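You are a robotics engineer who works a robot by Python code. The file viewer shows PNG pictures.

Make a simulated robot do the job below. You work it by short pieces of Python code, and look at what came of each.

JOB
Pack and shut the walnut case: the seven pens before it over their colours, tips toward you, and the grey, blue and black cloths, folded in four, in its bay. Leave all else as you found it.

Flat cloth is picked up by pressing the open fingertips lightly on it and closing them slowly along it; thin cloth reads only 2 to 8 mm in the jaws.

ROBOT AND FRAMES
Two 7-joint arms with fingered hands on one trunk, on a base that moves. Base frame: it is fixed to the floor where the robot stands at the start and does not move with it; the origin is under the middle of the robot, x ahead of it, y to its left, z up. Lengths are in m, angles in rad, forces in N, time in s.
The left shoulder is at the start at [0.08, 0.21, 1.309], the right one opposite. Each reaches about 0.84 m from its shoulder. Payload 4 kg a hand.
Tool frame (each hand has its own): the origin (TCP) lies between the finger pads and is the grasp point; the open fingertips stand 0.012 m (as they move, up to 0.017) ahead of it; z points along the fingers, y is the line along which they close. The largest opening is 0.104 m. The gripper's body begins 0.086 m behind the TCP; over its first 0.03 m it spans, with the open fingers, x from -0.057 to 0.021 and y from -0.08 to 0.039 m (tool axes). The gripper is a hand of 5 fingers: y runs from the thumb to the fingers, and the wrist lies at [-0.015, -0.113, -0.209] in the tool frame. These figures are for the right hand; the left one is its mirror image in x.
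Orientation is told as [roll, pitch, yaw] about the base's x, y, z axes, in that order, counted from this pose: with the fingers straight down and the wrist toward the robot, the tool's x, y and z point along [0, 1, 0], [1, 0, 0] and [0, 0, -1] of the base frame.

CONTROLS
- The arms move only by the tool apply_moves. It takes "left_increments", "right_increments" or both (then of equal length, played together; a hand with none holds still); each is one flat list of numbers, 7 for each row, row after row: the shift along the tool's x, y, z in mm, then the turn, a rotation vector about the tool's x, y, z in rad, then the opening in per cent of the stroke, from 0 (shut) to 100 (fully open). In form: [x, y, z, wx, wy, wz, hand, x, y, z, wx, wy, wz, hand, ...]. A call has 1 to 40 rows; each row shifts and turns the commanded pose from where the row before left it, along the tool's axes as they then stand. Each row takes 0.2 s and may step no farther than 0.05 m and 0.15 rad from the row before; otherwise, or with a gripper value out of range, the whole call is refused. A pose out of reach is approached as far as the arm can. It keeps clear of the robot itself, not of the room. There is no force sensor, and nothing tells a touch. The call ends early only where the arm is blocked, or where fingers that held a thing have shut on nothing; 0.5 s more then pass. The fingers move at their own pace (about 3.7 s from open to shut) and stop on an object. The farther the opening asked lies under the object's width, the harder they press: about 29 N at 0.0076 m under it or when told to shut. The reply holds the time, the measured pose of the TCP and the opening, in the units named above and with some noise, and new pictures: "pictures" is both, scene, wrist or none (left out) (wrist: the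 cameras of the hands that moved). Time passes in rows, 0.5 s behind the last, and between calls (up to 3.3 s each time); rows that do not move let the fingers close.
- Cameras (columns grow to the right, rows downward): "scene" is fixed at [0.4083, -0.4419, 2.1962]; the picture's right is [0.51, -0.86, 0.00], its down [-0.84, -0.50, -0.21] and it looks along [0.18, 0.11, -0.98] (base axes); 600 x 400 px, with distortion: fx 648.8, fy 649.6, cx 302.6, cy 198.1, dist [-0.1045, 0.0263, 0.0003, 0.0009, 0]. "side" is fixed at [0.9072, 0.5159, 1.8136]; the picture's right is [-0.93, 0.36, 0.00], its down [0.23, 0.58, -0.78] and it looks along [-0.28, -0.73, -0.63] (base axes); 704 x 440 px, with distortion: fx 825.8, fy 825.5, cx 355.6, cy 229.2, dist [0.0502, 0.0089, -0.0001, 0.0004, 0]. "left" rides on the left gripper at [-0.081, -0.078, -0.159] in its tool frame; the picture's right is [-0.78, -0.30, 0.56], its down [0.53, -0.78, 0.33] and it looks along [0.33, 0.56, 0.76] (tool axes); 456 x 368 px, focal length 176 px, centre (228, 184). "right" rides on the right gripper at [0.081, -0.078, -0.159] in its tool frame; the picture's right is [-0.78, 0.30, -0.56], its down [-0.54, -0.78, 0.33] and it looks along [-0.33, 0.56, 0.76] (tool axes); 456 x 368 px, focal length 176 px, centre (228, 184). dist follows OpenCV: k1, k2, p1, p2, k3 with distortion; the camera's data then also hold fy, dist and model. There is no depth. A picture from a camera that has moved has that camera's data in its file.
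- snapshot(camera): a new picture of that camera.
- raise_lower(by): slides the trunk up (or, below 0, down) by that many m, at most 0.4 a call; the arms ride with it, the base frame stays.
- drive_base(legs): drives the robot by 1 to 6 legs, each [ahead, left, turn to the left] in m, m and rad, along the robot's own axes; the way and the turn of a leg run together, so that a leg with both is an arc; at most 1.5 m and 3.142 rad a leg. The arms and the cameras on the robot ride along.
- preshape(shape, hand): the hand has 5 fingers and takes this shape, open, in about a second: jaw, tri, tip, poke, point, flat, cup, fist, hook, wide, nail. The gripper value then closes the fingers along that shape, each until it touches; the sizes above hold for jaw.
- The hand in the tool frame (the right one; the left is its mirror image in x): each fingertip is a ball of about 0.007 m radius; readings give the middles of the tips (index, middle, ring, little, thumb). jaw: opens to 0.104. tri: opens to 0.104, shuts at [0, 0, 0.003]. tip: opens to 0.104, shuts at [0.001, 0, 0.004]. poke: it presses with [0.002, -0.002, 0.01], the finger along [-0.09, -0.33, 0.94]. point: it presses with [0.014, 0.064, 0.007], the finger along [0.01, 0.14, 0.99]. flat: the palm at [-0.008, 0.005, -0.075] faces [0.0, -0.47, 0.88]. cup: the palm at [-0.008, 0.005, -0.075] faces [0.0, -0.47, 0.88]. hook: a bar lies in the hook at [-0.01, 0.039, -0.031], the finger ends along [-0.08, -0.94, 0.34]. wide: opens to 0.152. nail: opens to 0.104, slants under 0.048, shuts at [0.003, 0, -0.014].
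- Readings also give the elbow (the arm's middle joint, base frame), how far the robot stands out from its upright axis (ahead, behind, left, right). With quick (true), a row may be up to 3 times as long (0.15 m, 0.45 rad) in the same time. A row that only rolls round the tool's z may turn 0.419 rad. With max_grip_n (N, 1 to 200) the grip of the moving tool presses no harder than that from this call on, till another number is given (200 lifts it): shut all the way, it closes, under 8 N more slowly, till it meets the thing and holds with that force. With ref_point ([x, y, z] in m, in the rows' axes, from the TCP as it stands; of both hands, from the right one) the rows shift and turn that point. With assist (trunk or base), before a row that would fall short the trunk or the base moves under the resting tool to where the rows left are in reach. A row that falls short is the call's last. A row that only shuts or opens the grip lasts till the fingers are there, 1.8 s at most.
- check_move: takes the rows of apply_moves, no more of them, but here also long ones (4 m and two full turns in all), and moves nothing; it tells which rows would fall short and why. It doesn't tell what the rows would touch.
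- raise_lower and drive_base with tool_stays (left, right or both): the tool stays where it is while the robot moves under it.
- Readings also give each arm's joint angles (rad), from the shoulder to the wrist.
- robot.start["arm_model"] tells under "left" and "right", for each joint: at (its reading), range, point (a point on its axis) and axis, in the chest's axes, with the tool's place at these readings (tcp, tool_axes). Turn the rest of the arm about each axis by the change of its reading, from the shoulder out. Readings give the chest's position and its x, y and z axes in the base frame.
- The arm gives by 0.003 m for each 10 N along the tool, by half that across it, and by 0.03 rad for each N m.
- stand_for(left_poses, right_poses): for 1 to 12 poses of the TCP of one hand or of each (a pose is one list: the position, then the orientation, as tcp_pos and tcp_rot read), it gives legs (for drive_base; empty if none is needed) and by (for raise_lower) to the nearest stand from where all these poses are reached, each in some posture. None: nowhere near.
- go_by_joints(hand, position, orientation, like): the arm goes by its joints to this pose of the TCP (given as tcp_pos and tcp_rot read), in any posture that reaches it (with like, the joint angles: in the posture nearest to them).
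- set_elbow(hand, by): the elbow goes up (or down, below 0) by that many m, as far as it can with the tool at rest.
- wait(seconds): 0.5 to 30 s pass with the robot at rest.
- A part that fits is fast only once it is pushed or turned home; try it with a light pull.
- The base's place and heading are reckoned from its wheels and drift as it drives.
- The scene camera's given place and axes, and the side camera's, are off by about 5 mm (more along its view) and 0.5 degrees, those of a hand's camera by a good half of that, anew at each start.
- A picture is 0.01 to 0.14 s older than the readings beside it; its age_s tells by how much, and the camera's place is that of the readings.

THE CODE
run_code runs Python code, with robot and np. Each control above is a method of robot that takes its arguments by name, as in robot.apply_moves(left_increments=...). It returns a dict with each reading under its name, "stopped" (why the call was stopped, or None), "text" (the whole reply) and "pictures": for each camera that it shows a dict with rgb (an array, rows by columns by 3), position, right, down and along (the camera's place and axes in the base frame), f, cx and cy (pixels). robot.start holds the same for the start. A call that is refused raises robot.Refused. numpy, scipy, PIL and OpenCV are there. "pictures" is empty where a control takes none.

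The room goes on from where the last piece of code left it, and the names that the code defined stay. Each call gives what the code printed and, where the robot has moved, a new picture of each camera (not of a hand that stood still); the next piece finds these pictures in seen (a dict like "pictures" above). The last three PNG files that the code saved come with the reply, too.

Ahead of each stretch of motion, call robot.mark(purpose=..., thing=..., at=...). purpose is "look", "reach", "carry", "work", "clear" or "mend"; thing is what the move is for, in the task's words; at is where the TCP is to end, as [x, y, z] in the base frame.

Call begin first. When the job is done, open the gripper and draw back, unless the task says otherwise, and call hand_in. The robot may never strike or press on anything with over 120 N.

Request:
begin()

```text
The code runs in /workdir/runs/start0.
clock: 0.0
left_tcp_pos: [0.4252, -0.0491, 1.073]
left_tcp_rot: [0.002, 0.002, 0.0]
left_finger_gap: 0.1037
left_shape: jaw
left_fingertips: [[-0.0064, 0.0579, 0.0026], [0.0114, 0.0581, 0.0041], [0.0283, 0.0601, -0.0008], [0.0435, 0.0568, -0.0198], [0.0006, -0.0587, 0.0019]]
left_joint angles: [-1.297, 0.677, 0.628, 1.824, -0.768, -1.716, 0.29]
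left_elbow: [0.116, 0.038, 1.065]
right_tcp_pos: [0.2881, -0.3576, 1.0429]
right_tcp_rot: [0.0, 0.002, 0.0]
right_finger_gap: 0.1037
right_shape: jaw
right_fingertips: [[0.0049, 0.0582, 0.0031], [-0.0115, 0.0584, 0.0041], [-0.0278, 0.0585, 0.0007], [-0.0429, 0.0569, -0.019], [0.0, -0.0597, 0.0028]]
right_joint angles: [1.07, 0.105, -0.023, 2.351, 0.616, -2.011, -0.651]
right_elbow: [0.085, -0.22, 1.008]
trunk travel left (down, up): [-0.684, 0.156]
robot x, y, heading: [0.0002, -0.0004, -0.002]
stands out: [0.5, 0.27, 0.3, 0.42]
chest position: [0.0019, -0.0015, 1.3086]
chest axes: [[1.0, 0.0, -0.0015], [0.0, 1.0, 0.0012], [0.0015, -0.0012, 1.0]]
at 0 s; pictures: scene, right, left, side
```

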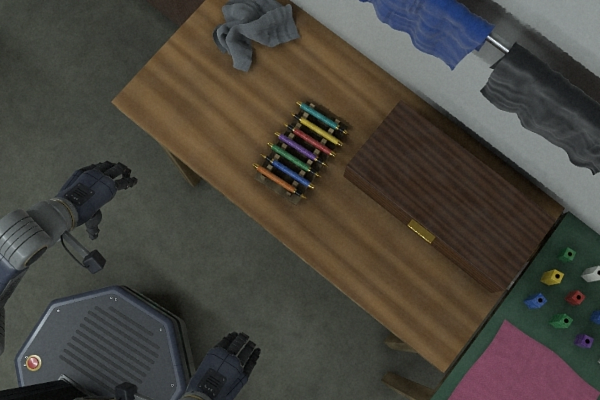

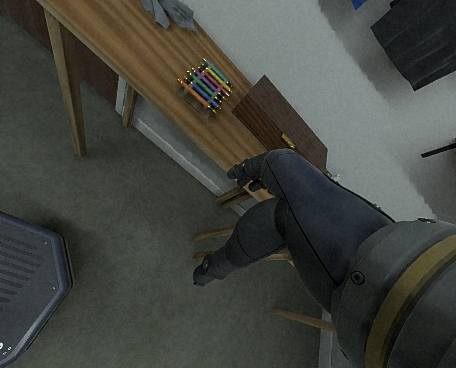

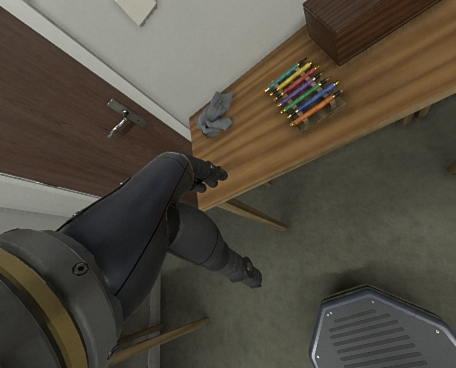

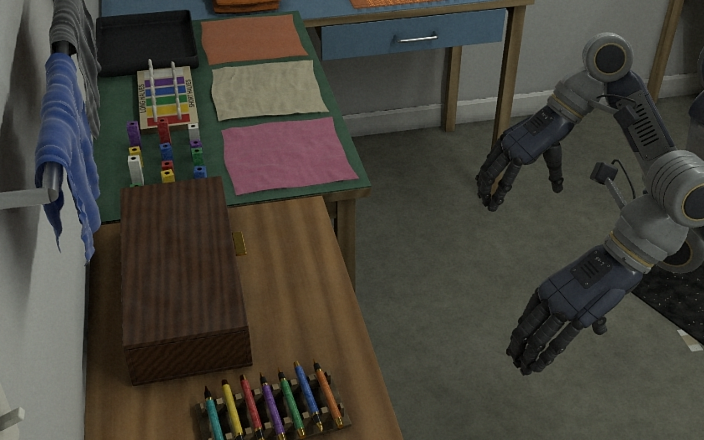

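```python
import numpy as np, cv2, json, os
from PIL import Image
print(robot.start.keys())
for k,v in robot.start.items():
    if k not in('pictures','text'): print(k, v)
for c,p in robot.start['pictures'].items():
    print(c,{k:(v if k!='rgb' else v.shape) for k,v in p.items()})
print(os.getcwd(), os.listdir('.'))
def up(p,name,s=3,box=None):
    im=p['rgb'] if isinstance(p,dict) else p
    if box: im=im[box[1]:box[3],box[0]:box[2]]
    im=cv2.resize(np.ascontiguousarray(im),None,fx=s,fy=s,interpolation=cv2.INTER_CUBIC)
    Image.fromarray(im).save(name)
P0=robot.start['pictures']
up(P0['scene'],'a.png',3); up(P0['side'],'b.png',2.5)
print([m for m in dir(robot) if not m.startswith('_')])
```

```text
dict_keys(['stopped', 'text', 'clock', 'left_tcp_pos', 'left_tcp_rot', 'left_finger_gap', 'left_shape', 'left_fingertips', 'left_joint angles', 'left_elbow', 'right_tcp_pos', 'right_tcp_rot', 'right_finger_gap', 'right_shape', 'right_fingertips', 'right_joint angles', 'right_elbow', 'trunk travel left (down, up)', 'robot x, y, heading', 'stands out', 'chest position', 'chest axes', 'pictures', 'arm_model'])
stopped None
clock 0.0
left_tcp_pos [0.4252, -0.0491, 1.073]
left_tcp_rot [0.002, 0.002, 0.0]
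left_finger_gap 0.1037
left_shape jaw
left_fingertips [[-0.0064, 0.0579, 0.0026], [0.0114, 0.0581, 0.0041], [0.0283, 0.0601, -0.0008], [0.0435, 0.0568, -0.0198], [0.0006, -0.0587, 0.0019]]
left_joint angles [-1.297, 0.677, 0.628, 1.824, -0.768, -1.716, 0.29]
left_elbow [0.116, 0.038, 1.065]
right_tcp_pos [0.2881, -0.3576, 1.0429]
right_tcp_rot [0.0, 0.002, 0.0]
right_finger_gap 0.1037
right_shape jaw
right_fingertips [[0.0049, 0.0582, 0.0031], [-0.0115, 0.0584, 0.0041], [-0.0278, 0.0585, 0.0007], [-0.0429, 0.0569, -0.019], [0.0, -0.0597, 0.0028]]
right_joint angles [1.07, 0.105, -0.023, 2.351, 0.616, -2.011, -0.651]
right_elbow [0.085, -0.22, 1.008]
trunk travel left (down, up) [-0.684, 0.156]
robot x, y, heading [0.0002, -0.0004, -0.002]
stands out [0.5, 0.27, 0.3, 0.42]
chest position [0.0019, -0.0015, 1.3086]
chest axes [[1.0, 0.0, -0.0015], [0.0, 1.0, 0.0012], [0.0015, -0.0012, 1.0]]
arm_model {'left': {'at': [-1.29713, 0.67719, 0.62902, 1.82422, -0.76864, -1.71583, 0.28903], 'range': [[-1.8675, 1.8675], [-1.15192, 2.16421], [-2.56563, 2.56563], [0.03491, 2.56563], [-2.86234, 2.86234], [-2.00713, 2.00713], [-3.00197, 3.00197]], 'point': [[0.078, 0.2116, 0.07], [0.0781, 0.2115, 0.0], [0.0934, 0.1571, -0.0701], [0.1145, 0.0392, -0.2437], [0.1718, 0.0261, -0.1652], [0.3084, -0.0313, -0.025], [0.3506, -0.0314, -0.0809]], 'axis': [[-0.0015, 0.0012, 1.0], [-0.9628, -0.2703, -0.0011], [-0.1705, 0.6042, 0.7784], [-0.6552, -0.6595, 0.3684], [-0.6697, 0.2814, -0.6873], [-0.228, -0.9587, -0.1703], [-0.6025, 0.0015, 0.7981]], 'slides': [False, False, False, False, False, False, False], 'tcp': [0.4221, -0.0466, -0.2341], 'tool_axes': [[0.0005, 1.0, -0.0014], [1.0, -0.0005, 0.0009], [0.0009, -0.0014, -1.0]]}, 'right': {'at': [1.06989, 0.10524, -0.02321, 2.35026, 0.61662, -2.01079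, -0.65118], 'range': [[-1.8675, 1.8675], [-1.15192, 2.16421], [-2.56563, 2.56563], [0.03491, 2.56563], [-2.86234, 2.86234], [-2.00713, 2.00713], [-3.00197, 3.00197]], 'point': [[0.078, -0.2084, 0.0705], [0.0781, -0.2085, 0.0005], [0.0828, -0.2169, -0.089], [0.0837, -0.2193, -0.3], [0.1064, -0.2583, -0.2129], [0.1712, -0.3698, -0.0549], [0.2134, -0.3699, -0.1107]], 'axis': [[0.0015, -0.0012, -1.0], [-0.8772, -0.4802, -0.0007], [0.0519, -0.0933, -0.9943], [-0.8659, -0.5003, 0.0018], [0.3174, -0.5467, 0.7748], [-0.4828, -0.7964, -0.3641], [0.6032, -0.0011, -0.7976]], 'slides': [False, False, False, False, False, False, False], 'tcp': [0.285, -0.3551, -0.2639], 'tool_axes': [[-0.0008, 1.0, -0.0019], [1.0, 0.0008, 0.0018], [0.0018, -0.0019, -1.0]]}}
scene {'position': array([ 0.4083, -0.4419,  2.1962]), 'right': array([ 0.5119, -0.859 ,  0.    ]), 'down': array([-0.8399, -0.5005, -0.2099]), 'along': array([ 0.1803,  0.1074, -0.9777]), 'f': 648.8, 'cx': 302.6, 'cy': 198.1, 'fy': 649.6, 'dist': array([-0.1045,  0.0263,  0.0003,  0.0009,  0.    ]), 'model': 'radial', 'age_s': 0.094, 'rgb': (400, 600, 3)}
right {'position': array([ 0.2115, -0.2763,  1.2024]), 'right': array([ 0.298 , -0.7752,  0.557 ]), 'down': array([-0.7765, -0.5363, -0.331 ]), 'along': array([ 0.5553, -0.3339, -0.7617]), 'f': 175.6, 'cx': 228.0, 'cy': 184.0, 'age_s': 0.083, 'rgb': (368, 456, 3)}
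left {'position': array([ 0.3488, -0.1293,  1.2331]), 'right': array([-0.297 , -0.7766, -0.5556]), 'down': array([-0.7777,  0.5344, -0.3311]), 'along': array([ 0.554 ,  0.3338, -0.7627]), 'f': 175.6, 'cx': 228.0, 'cy': 184.0, 'age_s': 0.078, 'rgb': (368, 456, 3)}
side {'position': array([0.9072, 0.5159, 1.8136]), 'right': array([-0.9319,  0.3626,  0.    ]), 'down': array([ 0.227 ,  0.5833, -0.7799]), 'along': array([-0.2828, -0.7268, -0.626 ]), 'f': 825.8, 'cx': 355.6, 'cy': 229.2, 'fy': 825.5, 'dist': array([ 0.0502,  0.0089, -0.0001,  0.0004,  0.    ]), 'model': 'radial', 'age_s': 0.076, 'rgb': (440, 704, 3)}
/workdir/runs/start0 ['now.json', '.link', '.new', '.mark', '.shown', 'printed.txt', 'pics']
['Refused', 'start']
at 0 s; pictures: a.png, b.png
```

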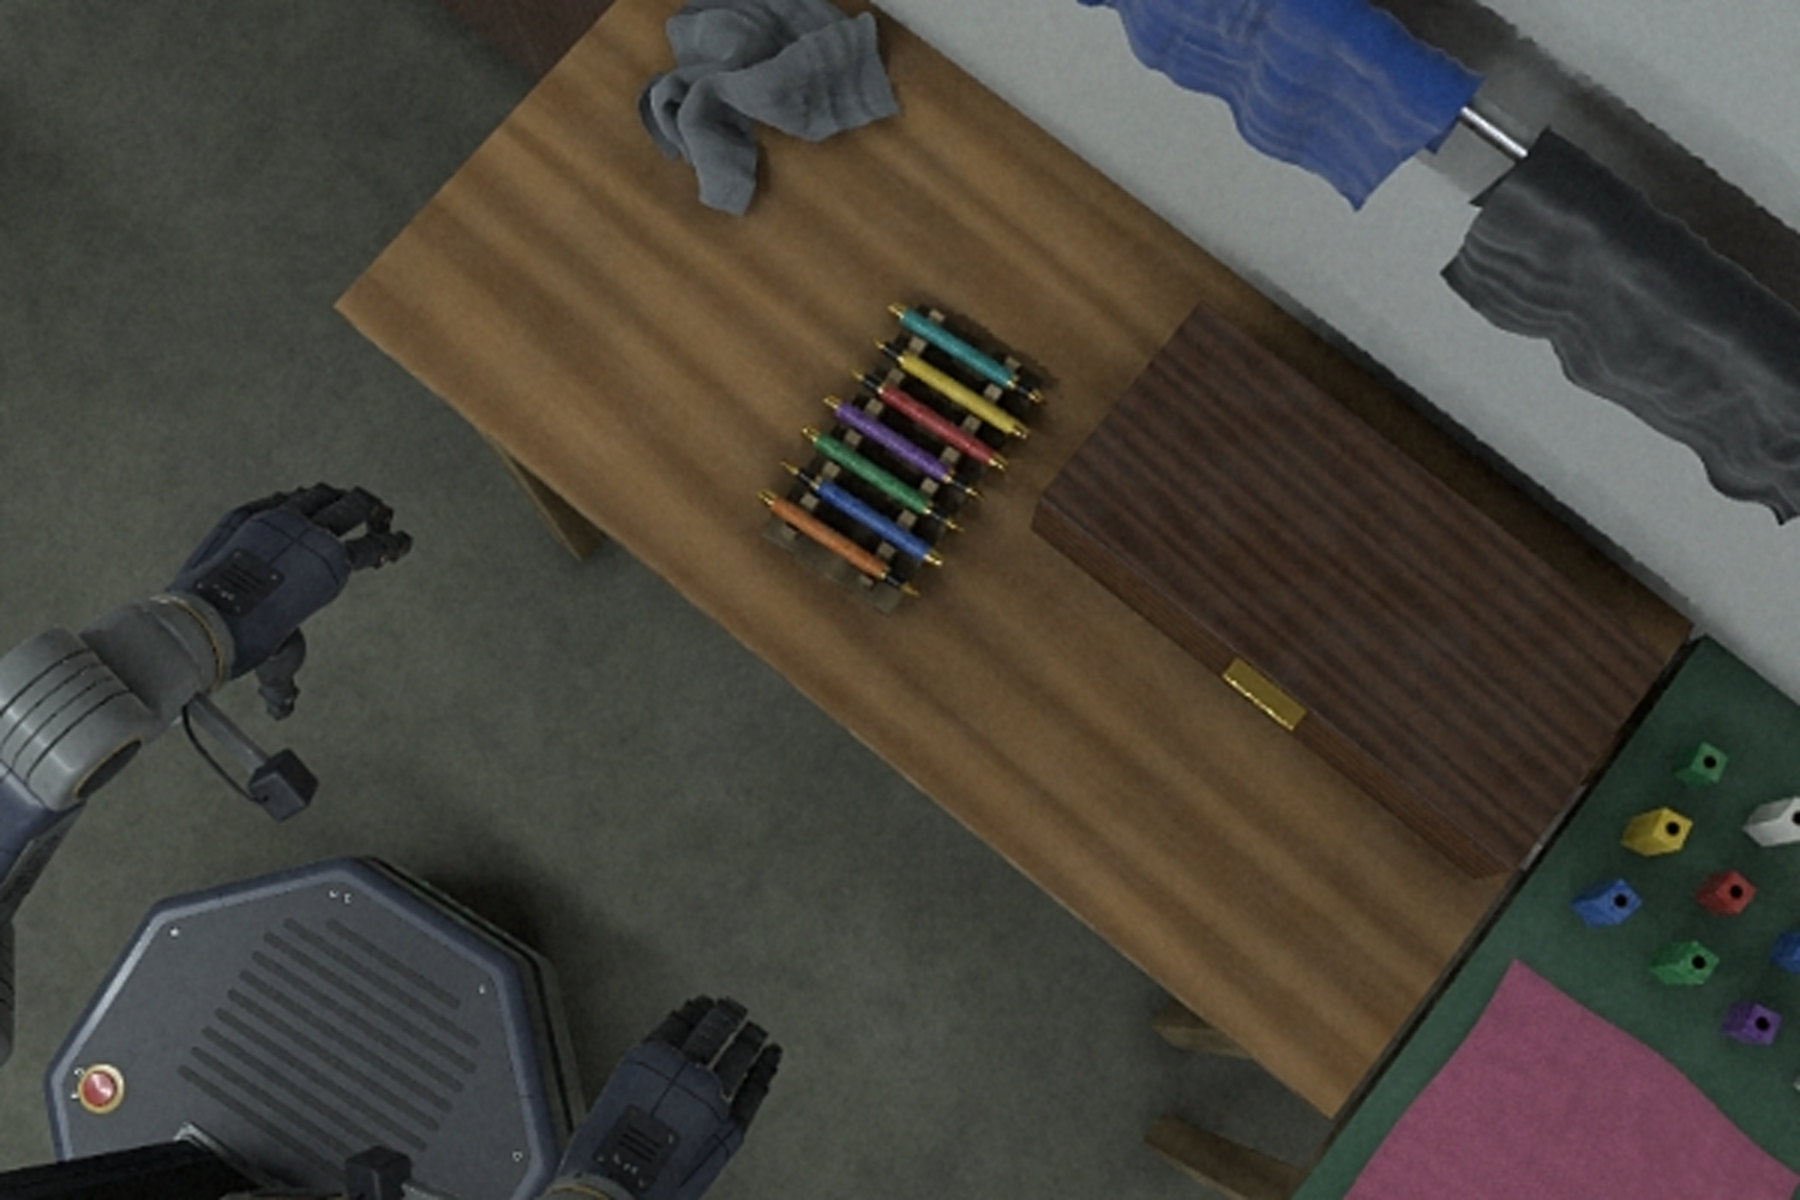

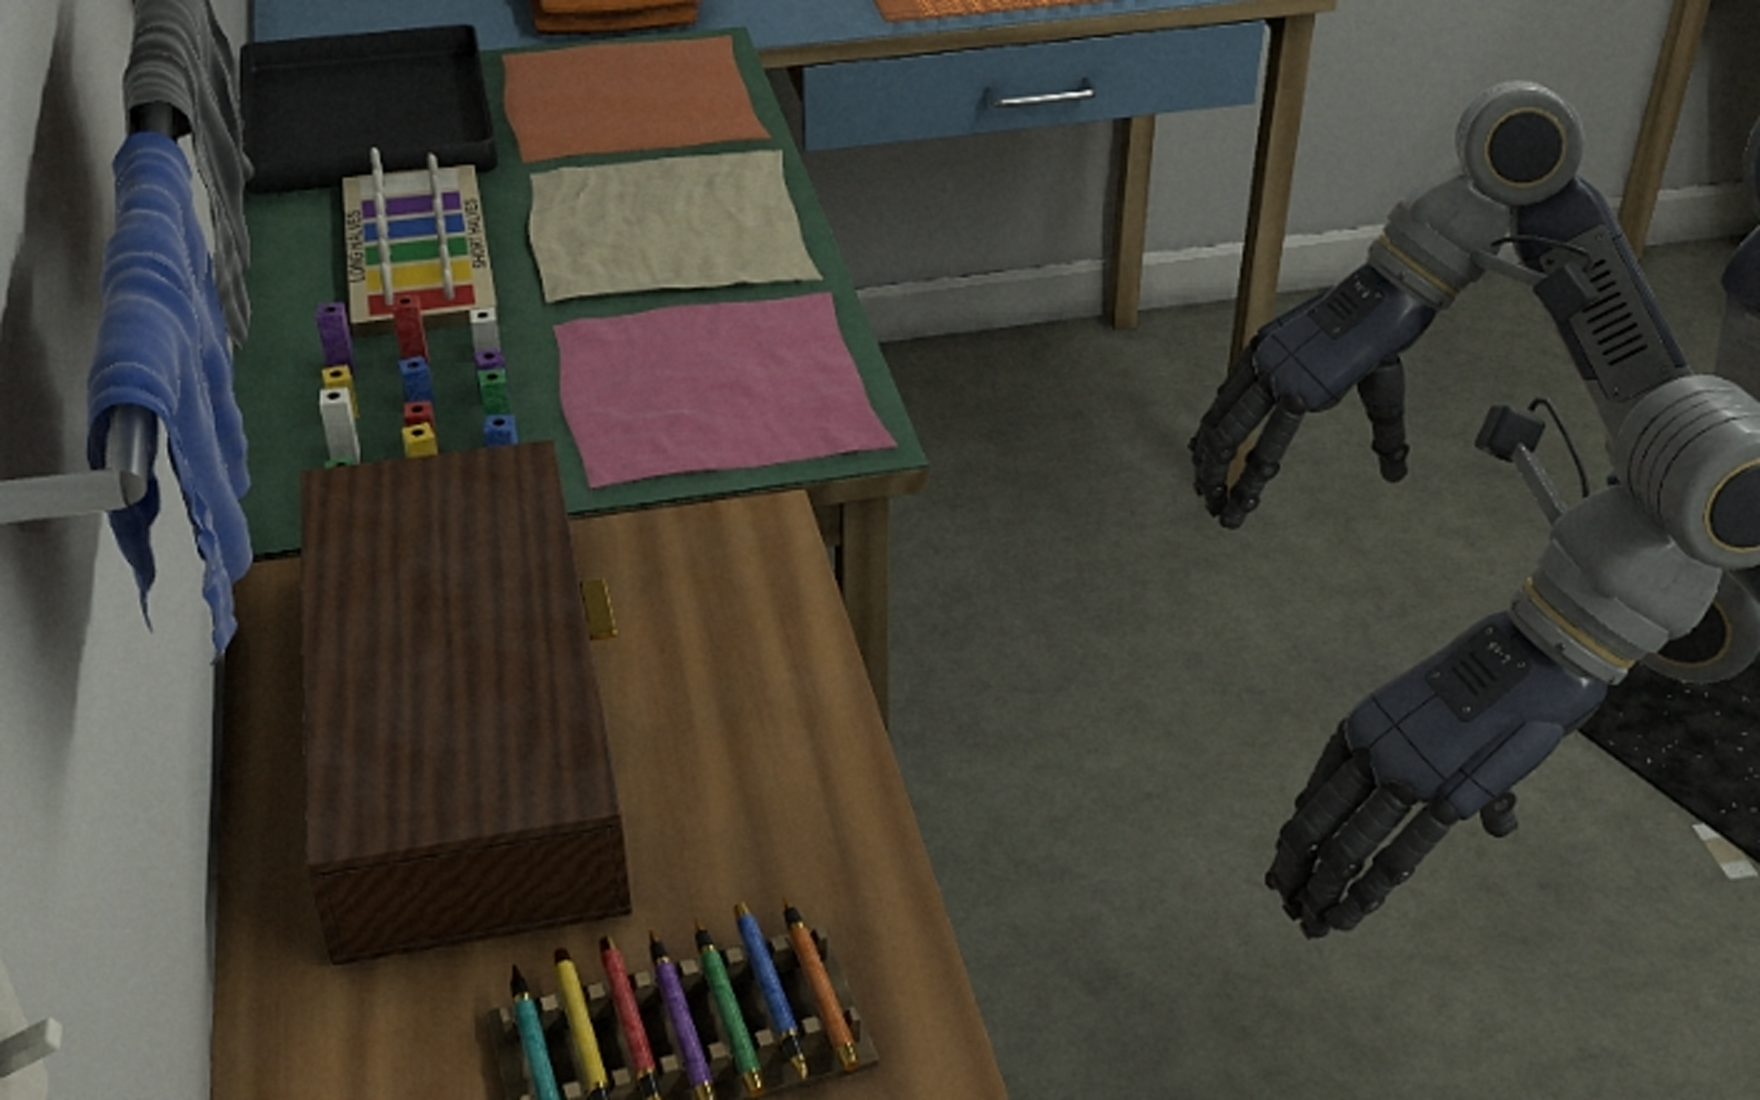

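```python
from scipy.spatial.transform import Rotation as Rot
from scipy.optimize import least_squares
def Kd(p):
    K=np.array([[p['f'],0,p['cx']],[0,p.get('fy',p['f']),p['cy']],[0,0,1.]])
    return K, np.array(p.get('dist',np.zeros(5)),float)
def Rc(p):
    M=np.array([p['right'],p['down'],p['along']],float)
    u,s,vt=np.linalg.svd(M); return u@vt
def ray(p,uv):
    K,d=Kd(p)
    n=cv2.undistortPointsIter(np.array([[uv]],float),K,d,None,None,(3,50,1e-9))[0,0]
    v=Rc(p).T@np.array([n[0],n[1],1.]); return v/np.linalg.norm(v)
def proj(p,X):
    K,d=Kd(p); X=np.atleast_2d(np.array(X,float))
    Xc=(X-p['position'])@Rc(p).T
    return cv2.projectPoints(Xc,np.zeros(3),np.zeros(3),K,d)[0].reshape(-1,2)
def onz(p,uv,z):
    r=ray(p,uv); o=np.array(p['position']); return o+r*(z-o[2])/r[2]
def tri(*obs):
    A=np.zeros((3,3));b=np.zeros(3)
    for p,uv in obs:
        r=ray(p,uv);M=np.eye(3)-np.outer(r,r);A+=M;b+=M@p['position']
    X=np.linalg.solve(A,b)
    return X,[np.round(proj(p,X)[0]-uv,1) for p,uv in obs]
def snap(c,n=6):
    ims=[]
    for i in range(n):
        r=robot.snapshot(camera=c); p=r['pictures'][c]; ims.append(p['rgb'].astype(float))
    p=dict(p); p['rgb']=np.clip(np.mean(ims,0)+.5,0,255).astype(np.uint8); return p
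def grid(p,name,box,s=6,step=10,gam=1.0,pts=None):
    im=p['rgb'][box[1]:box[3],box[0]:box[2]].astype(float)/255
    im=(im**gam*255).astype(np.uint8)
    im=cv2.resize(np.ascontiguousarray(im),None,fx=s,fy=s,interpolation=cv2.INTER_CUBIC)
    for u in range((box[0]//step+1)*step,box[2],step):
        x=int((u-box[0]+.5)*s); cv2.line(im,(x,0),(x,8),(255,255,0),1)
        cv2.putText(im,str(u),(x-12,20),0,.4,(255,255,0),1)
        for v in range((box[1]//step+1)*step,box[3],step):
            cv2.circle(im,(x,int((v-box[1]+.5)*s)),1,(0,255,255),-1)
    for v in range((box[1]//step+1)*step,box[3],step):
        y=int((v-box[1]+.5)*s); cv2.line(im,(0,y),(8,y),(255,255,0),1); cv2.putText(im,str(v),(10,y+4),0,.4,(255,255,0),1)
    if pts is not None:
        for u,v in proj(p,pts):
            cv2.drawMarker(im,(int((u-box[0]+.5)*s),int((v-box[1]+.5)*s)),(255,0,0),0,10,1)
    Image.fromarray(im).save(name)
np.set_printoptions(precision=4,suppress=True,linewidth=160)
S0=snap('scene',8); D0=snap('side',8); L0=snap('left',8); R0=snap('right',8)
grid(S0,'a.png',(230,80,450,260),7,10,.7)
grid(D0,'b.png',(100,300,380,440),6,10,.7)
grid(L0,'c.png',(180,0,400,160),7,10,.7)
```

```text
at 0 s; pictures: a.png, b.png, c.png
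```

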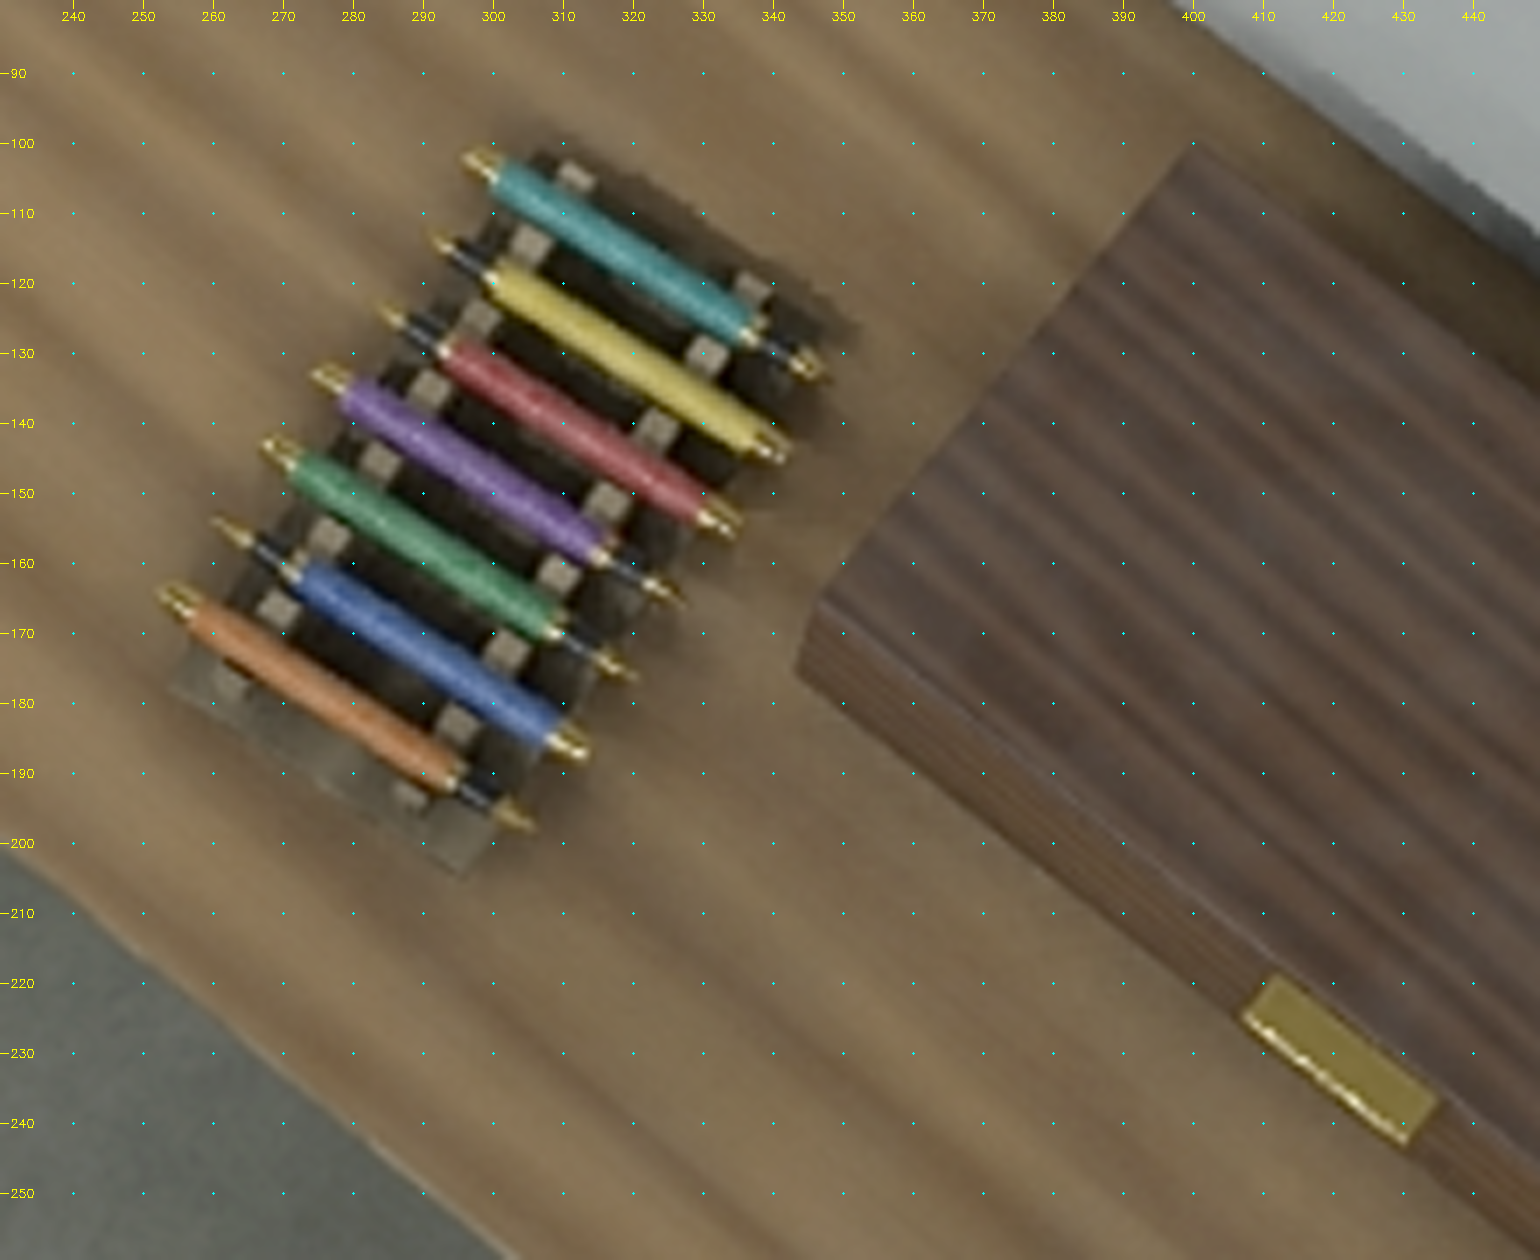

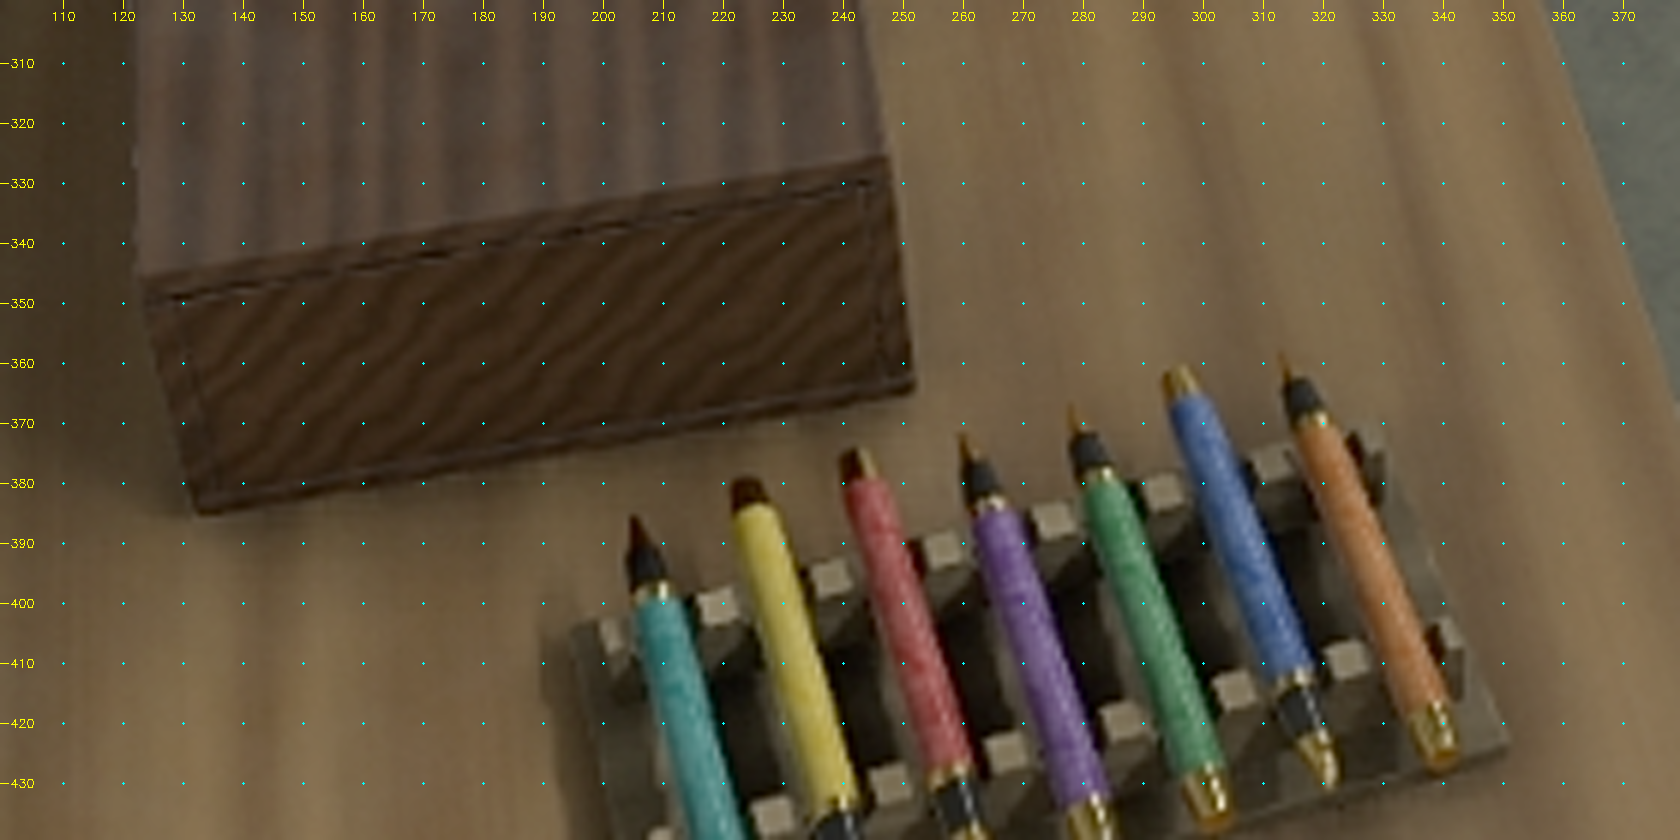

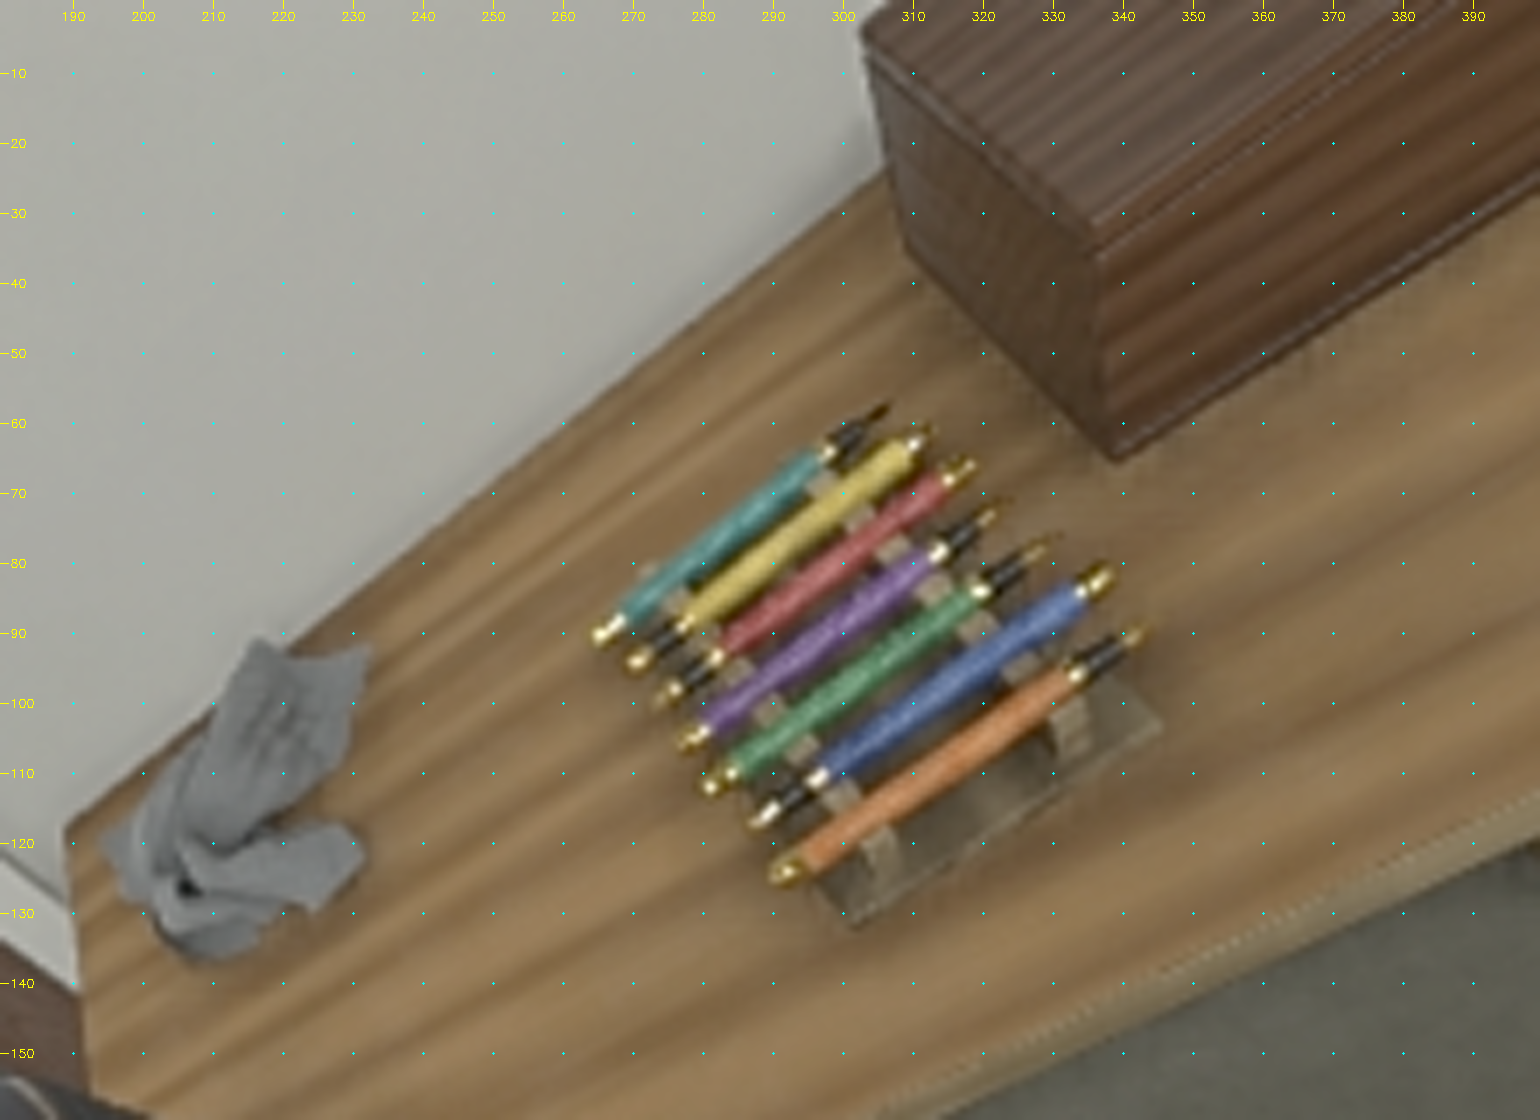

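```python
grid(S0,'a.png',(340,0,600,330),5,10,.6)
grid(D0,'b.png',(0,0,380,300),4,10,.6)
grid(R0,'c.png',(120,0,456,220),5,10,.6)
```

```text
at 0 s; pictures: a.png, b.png, c.png
```

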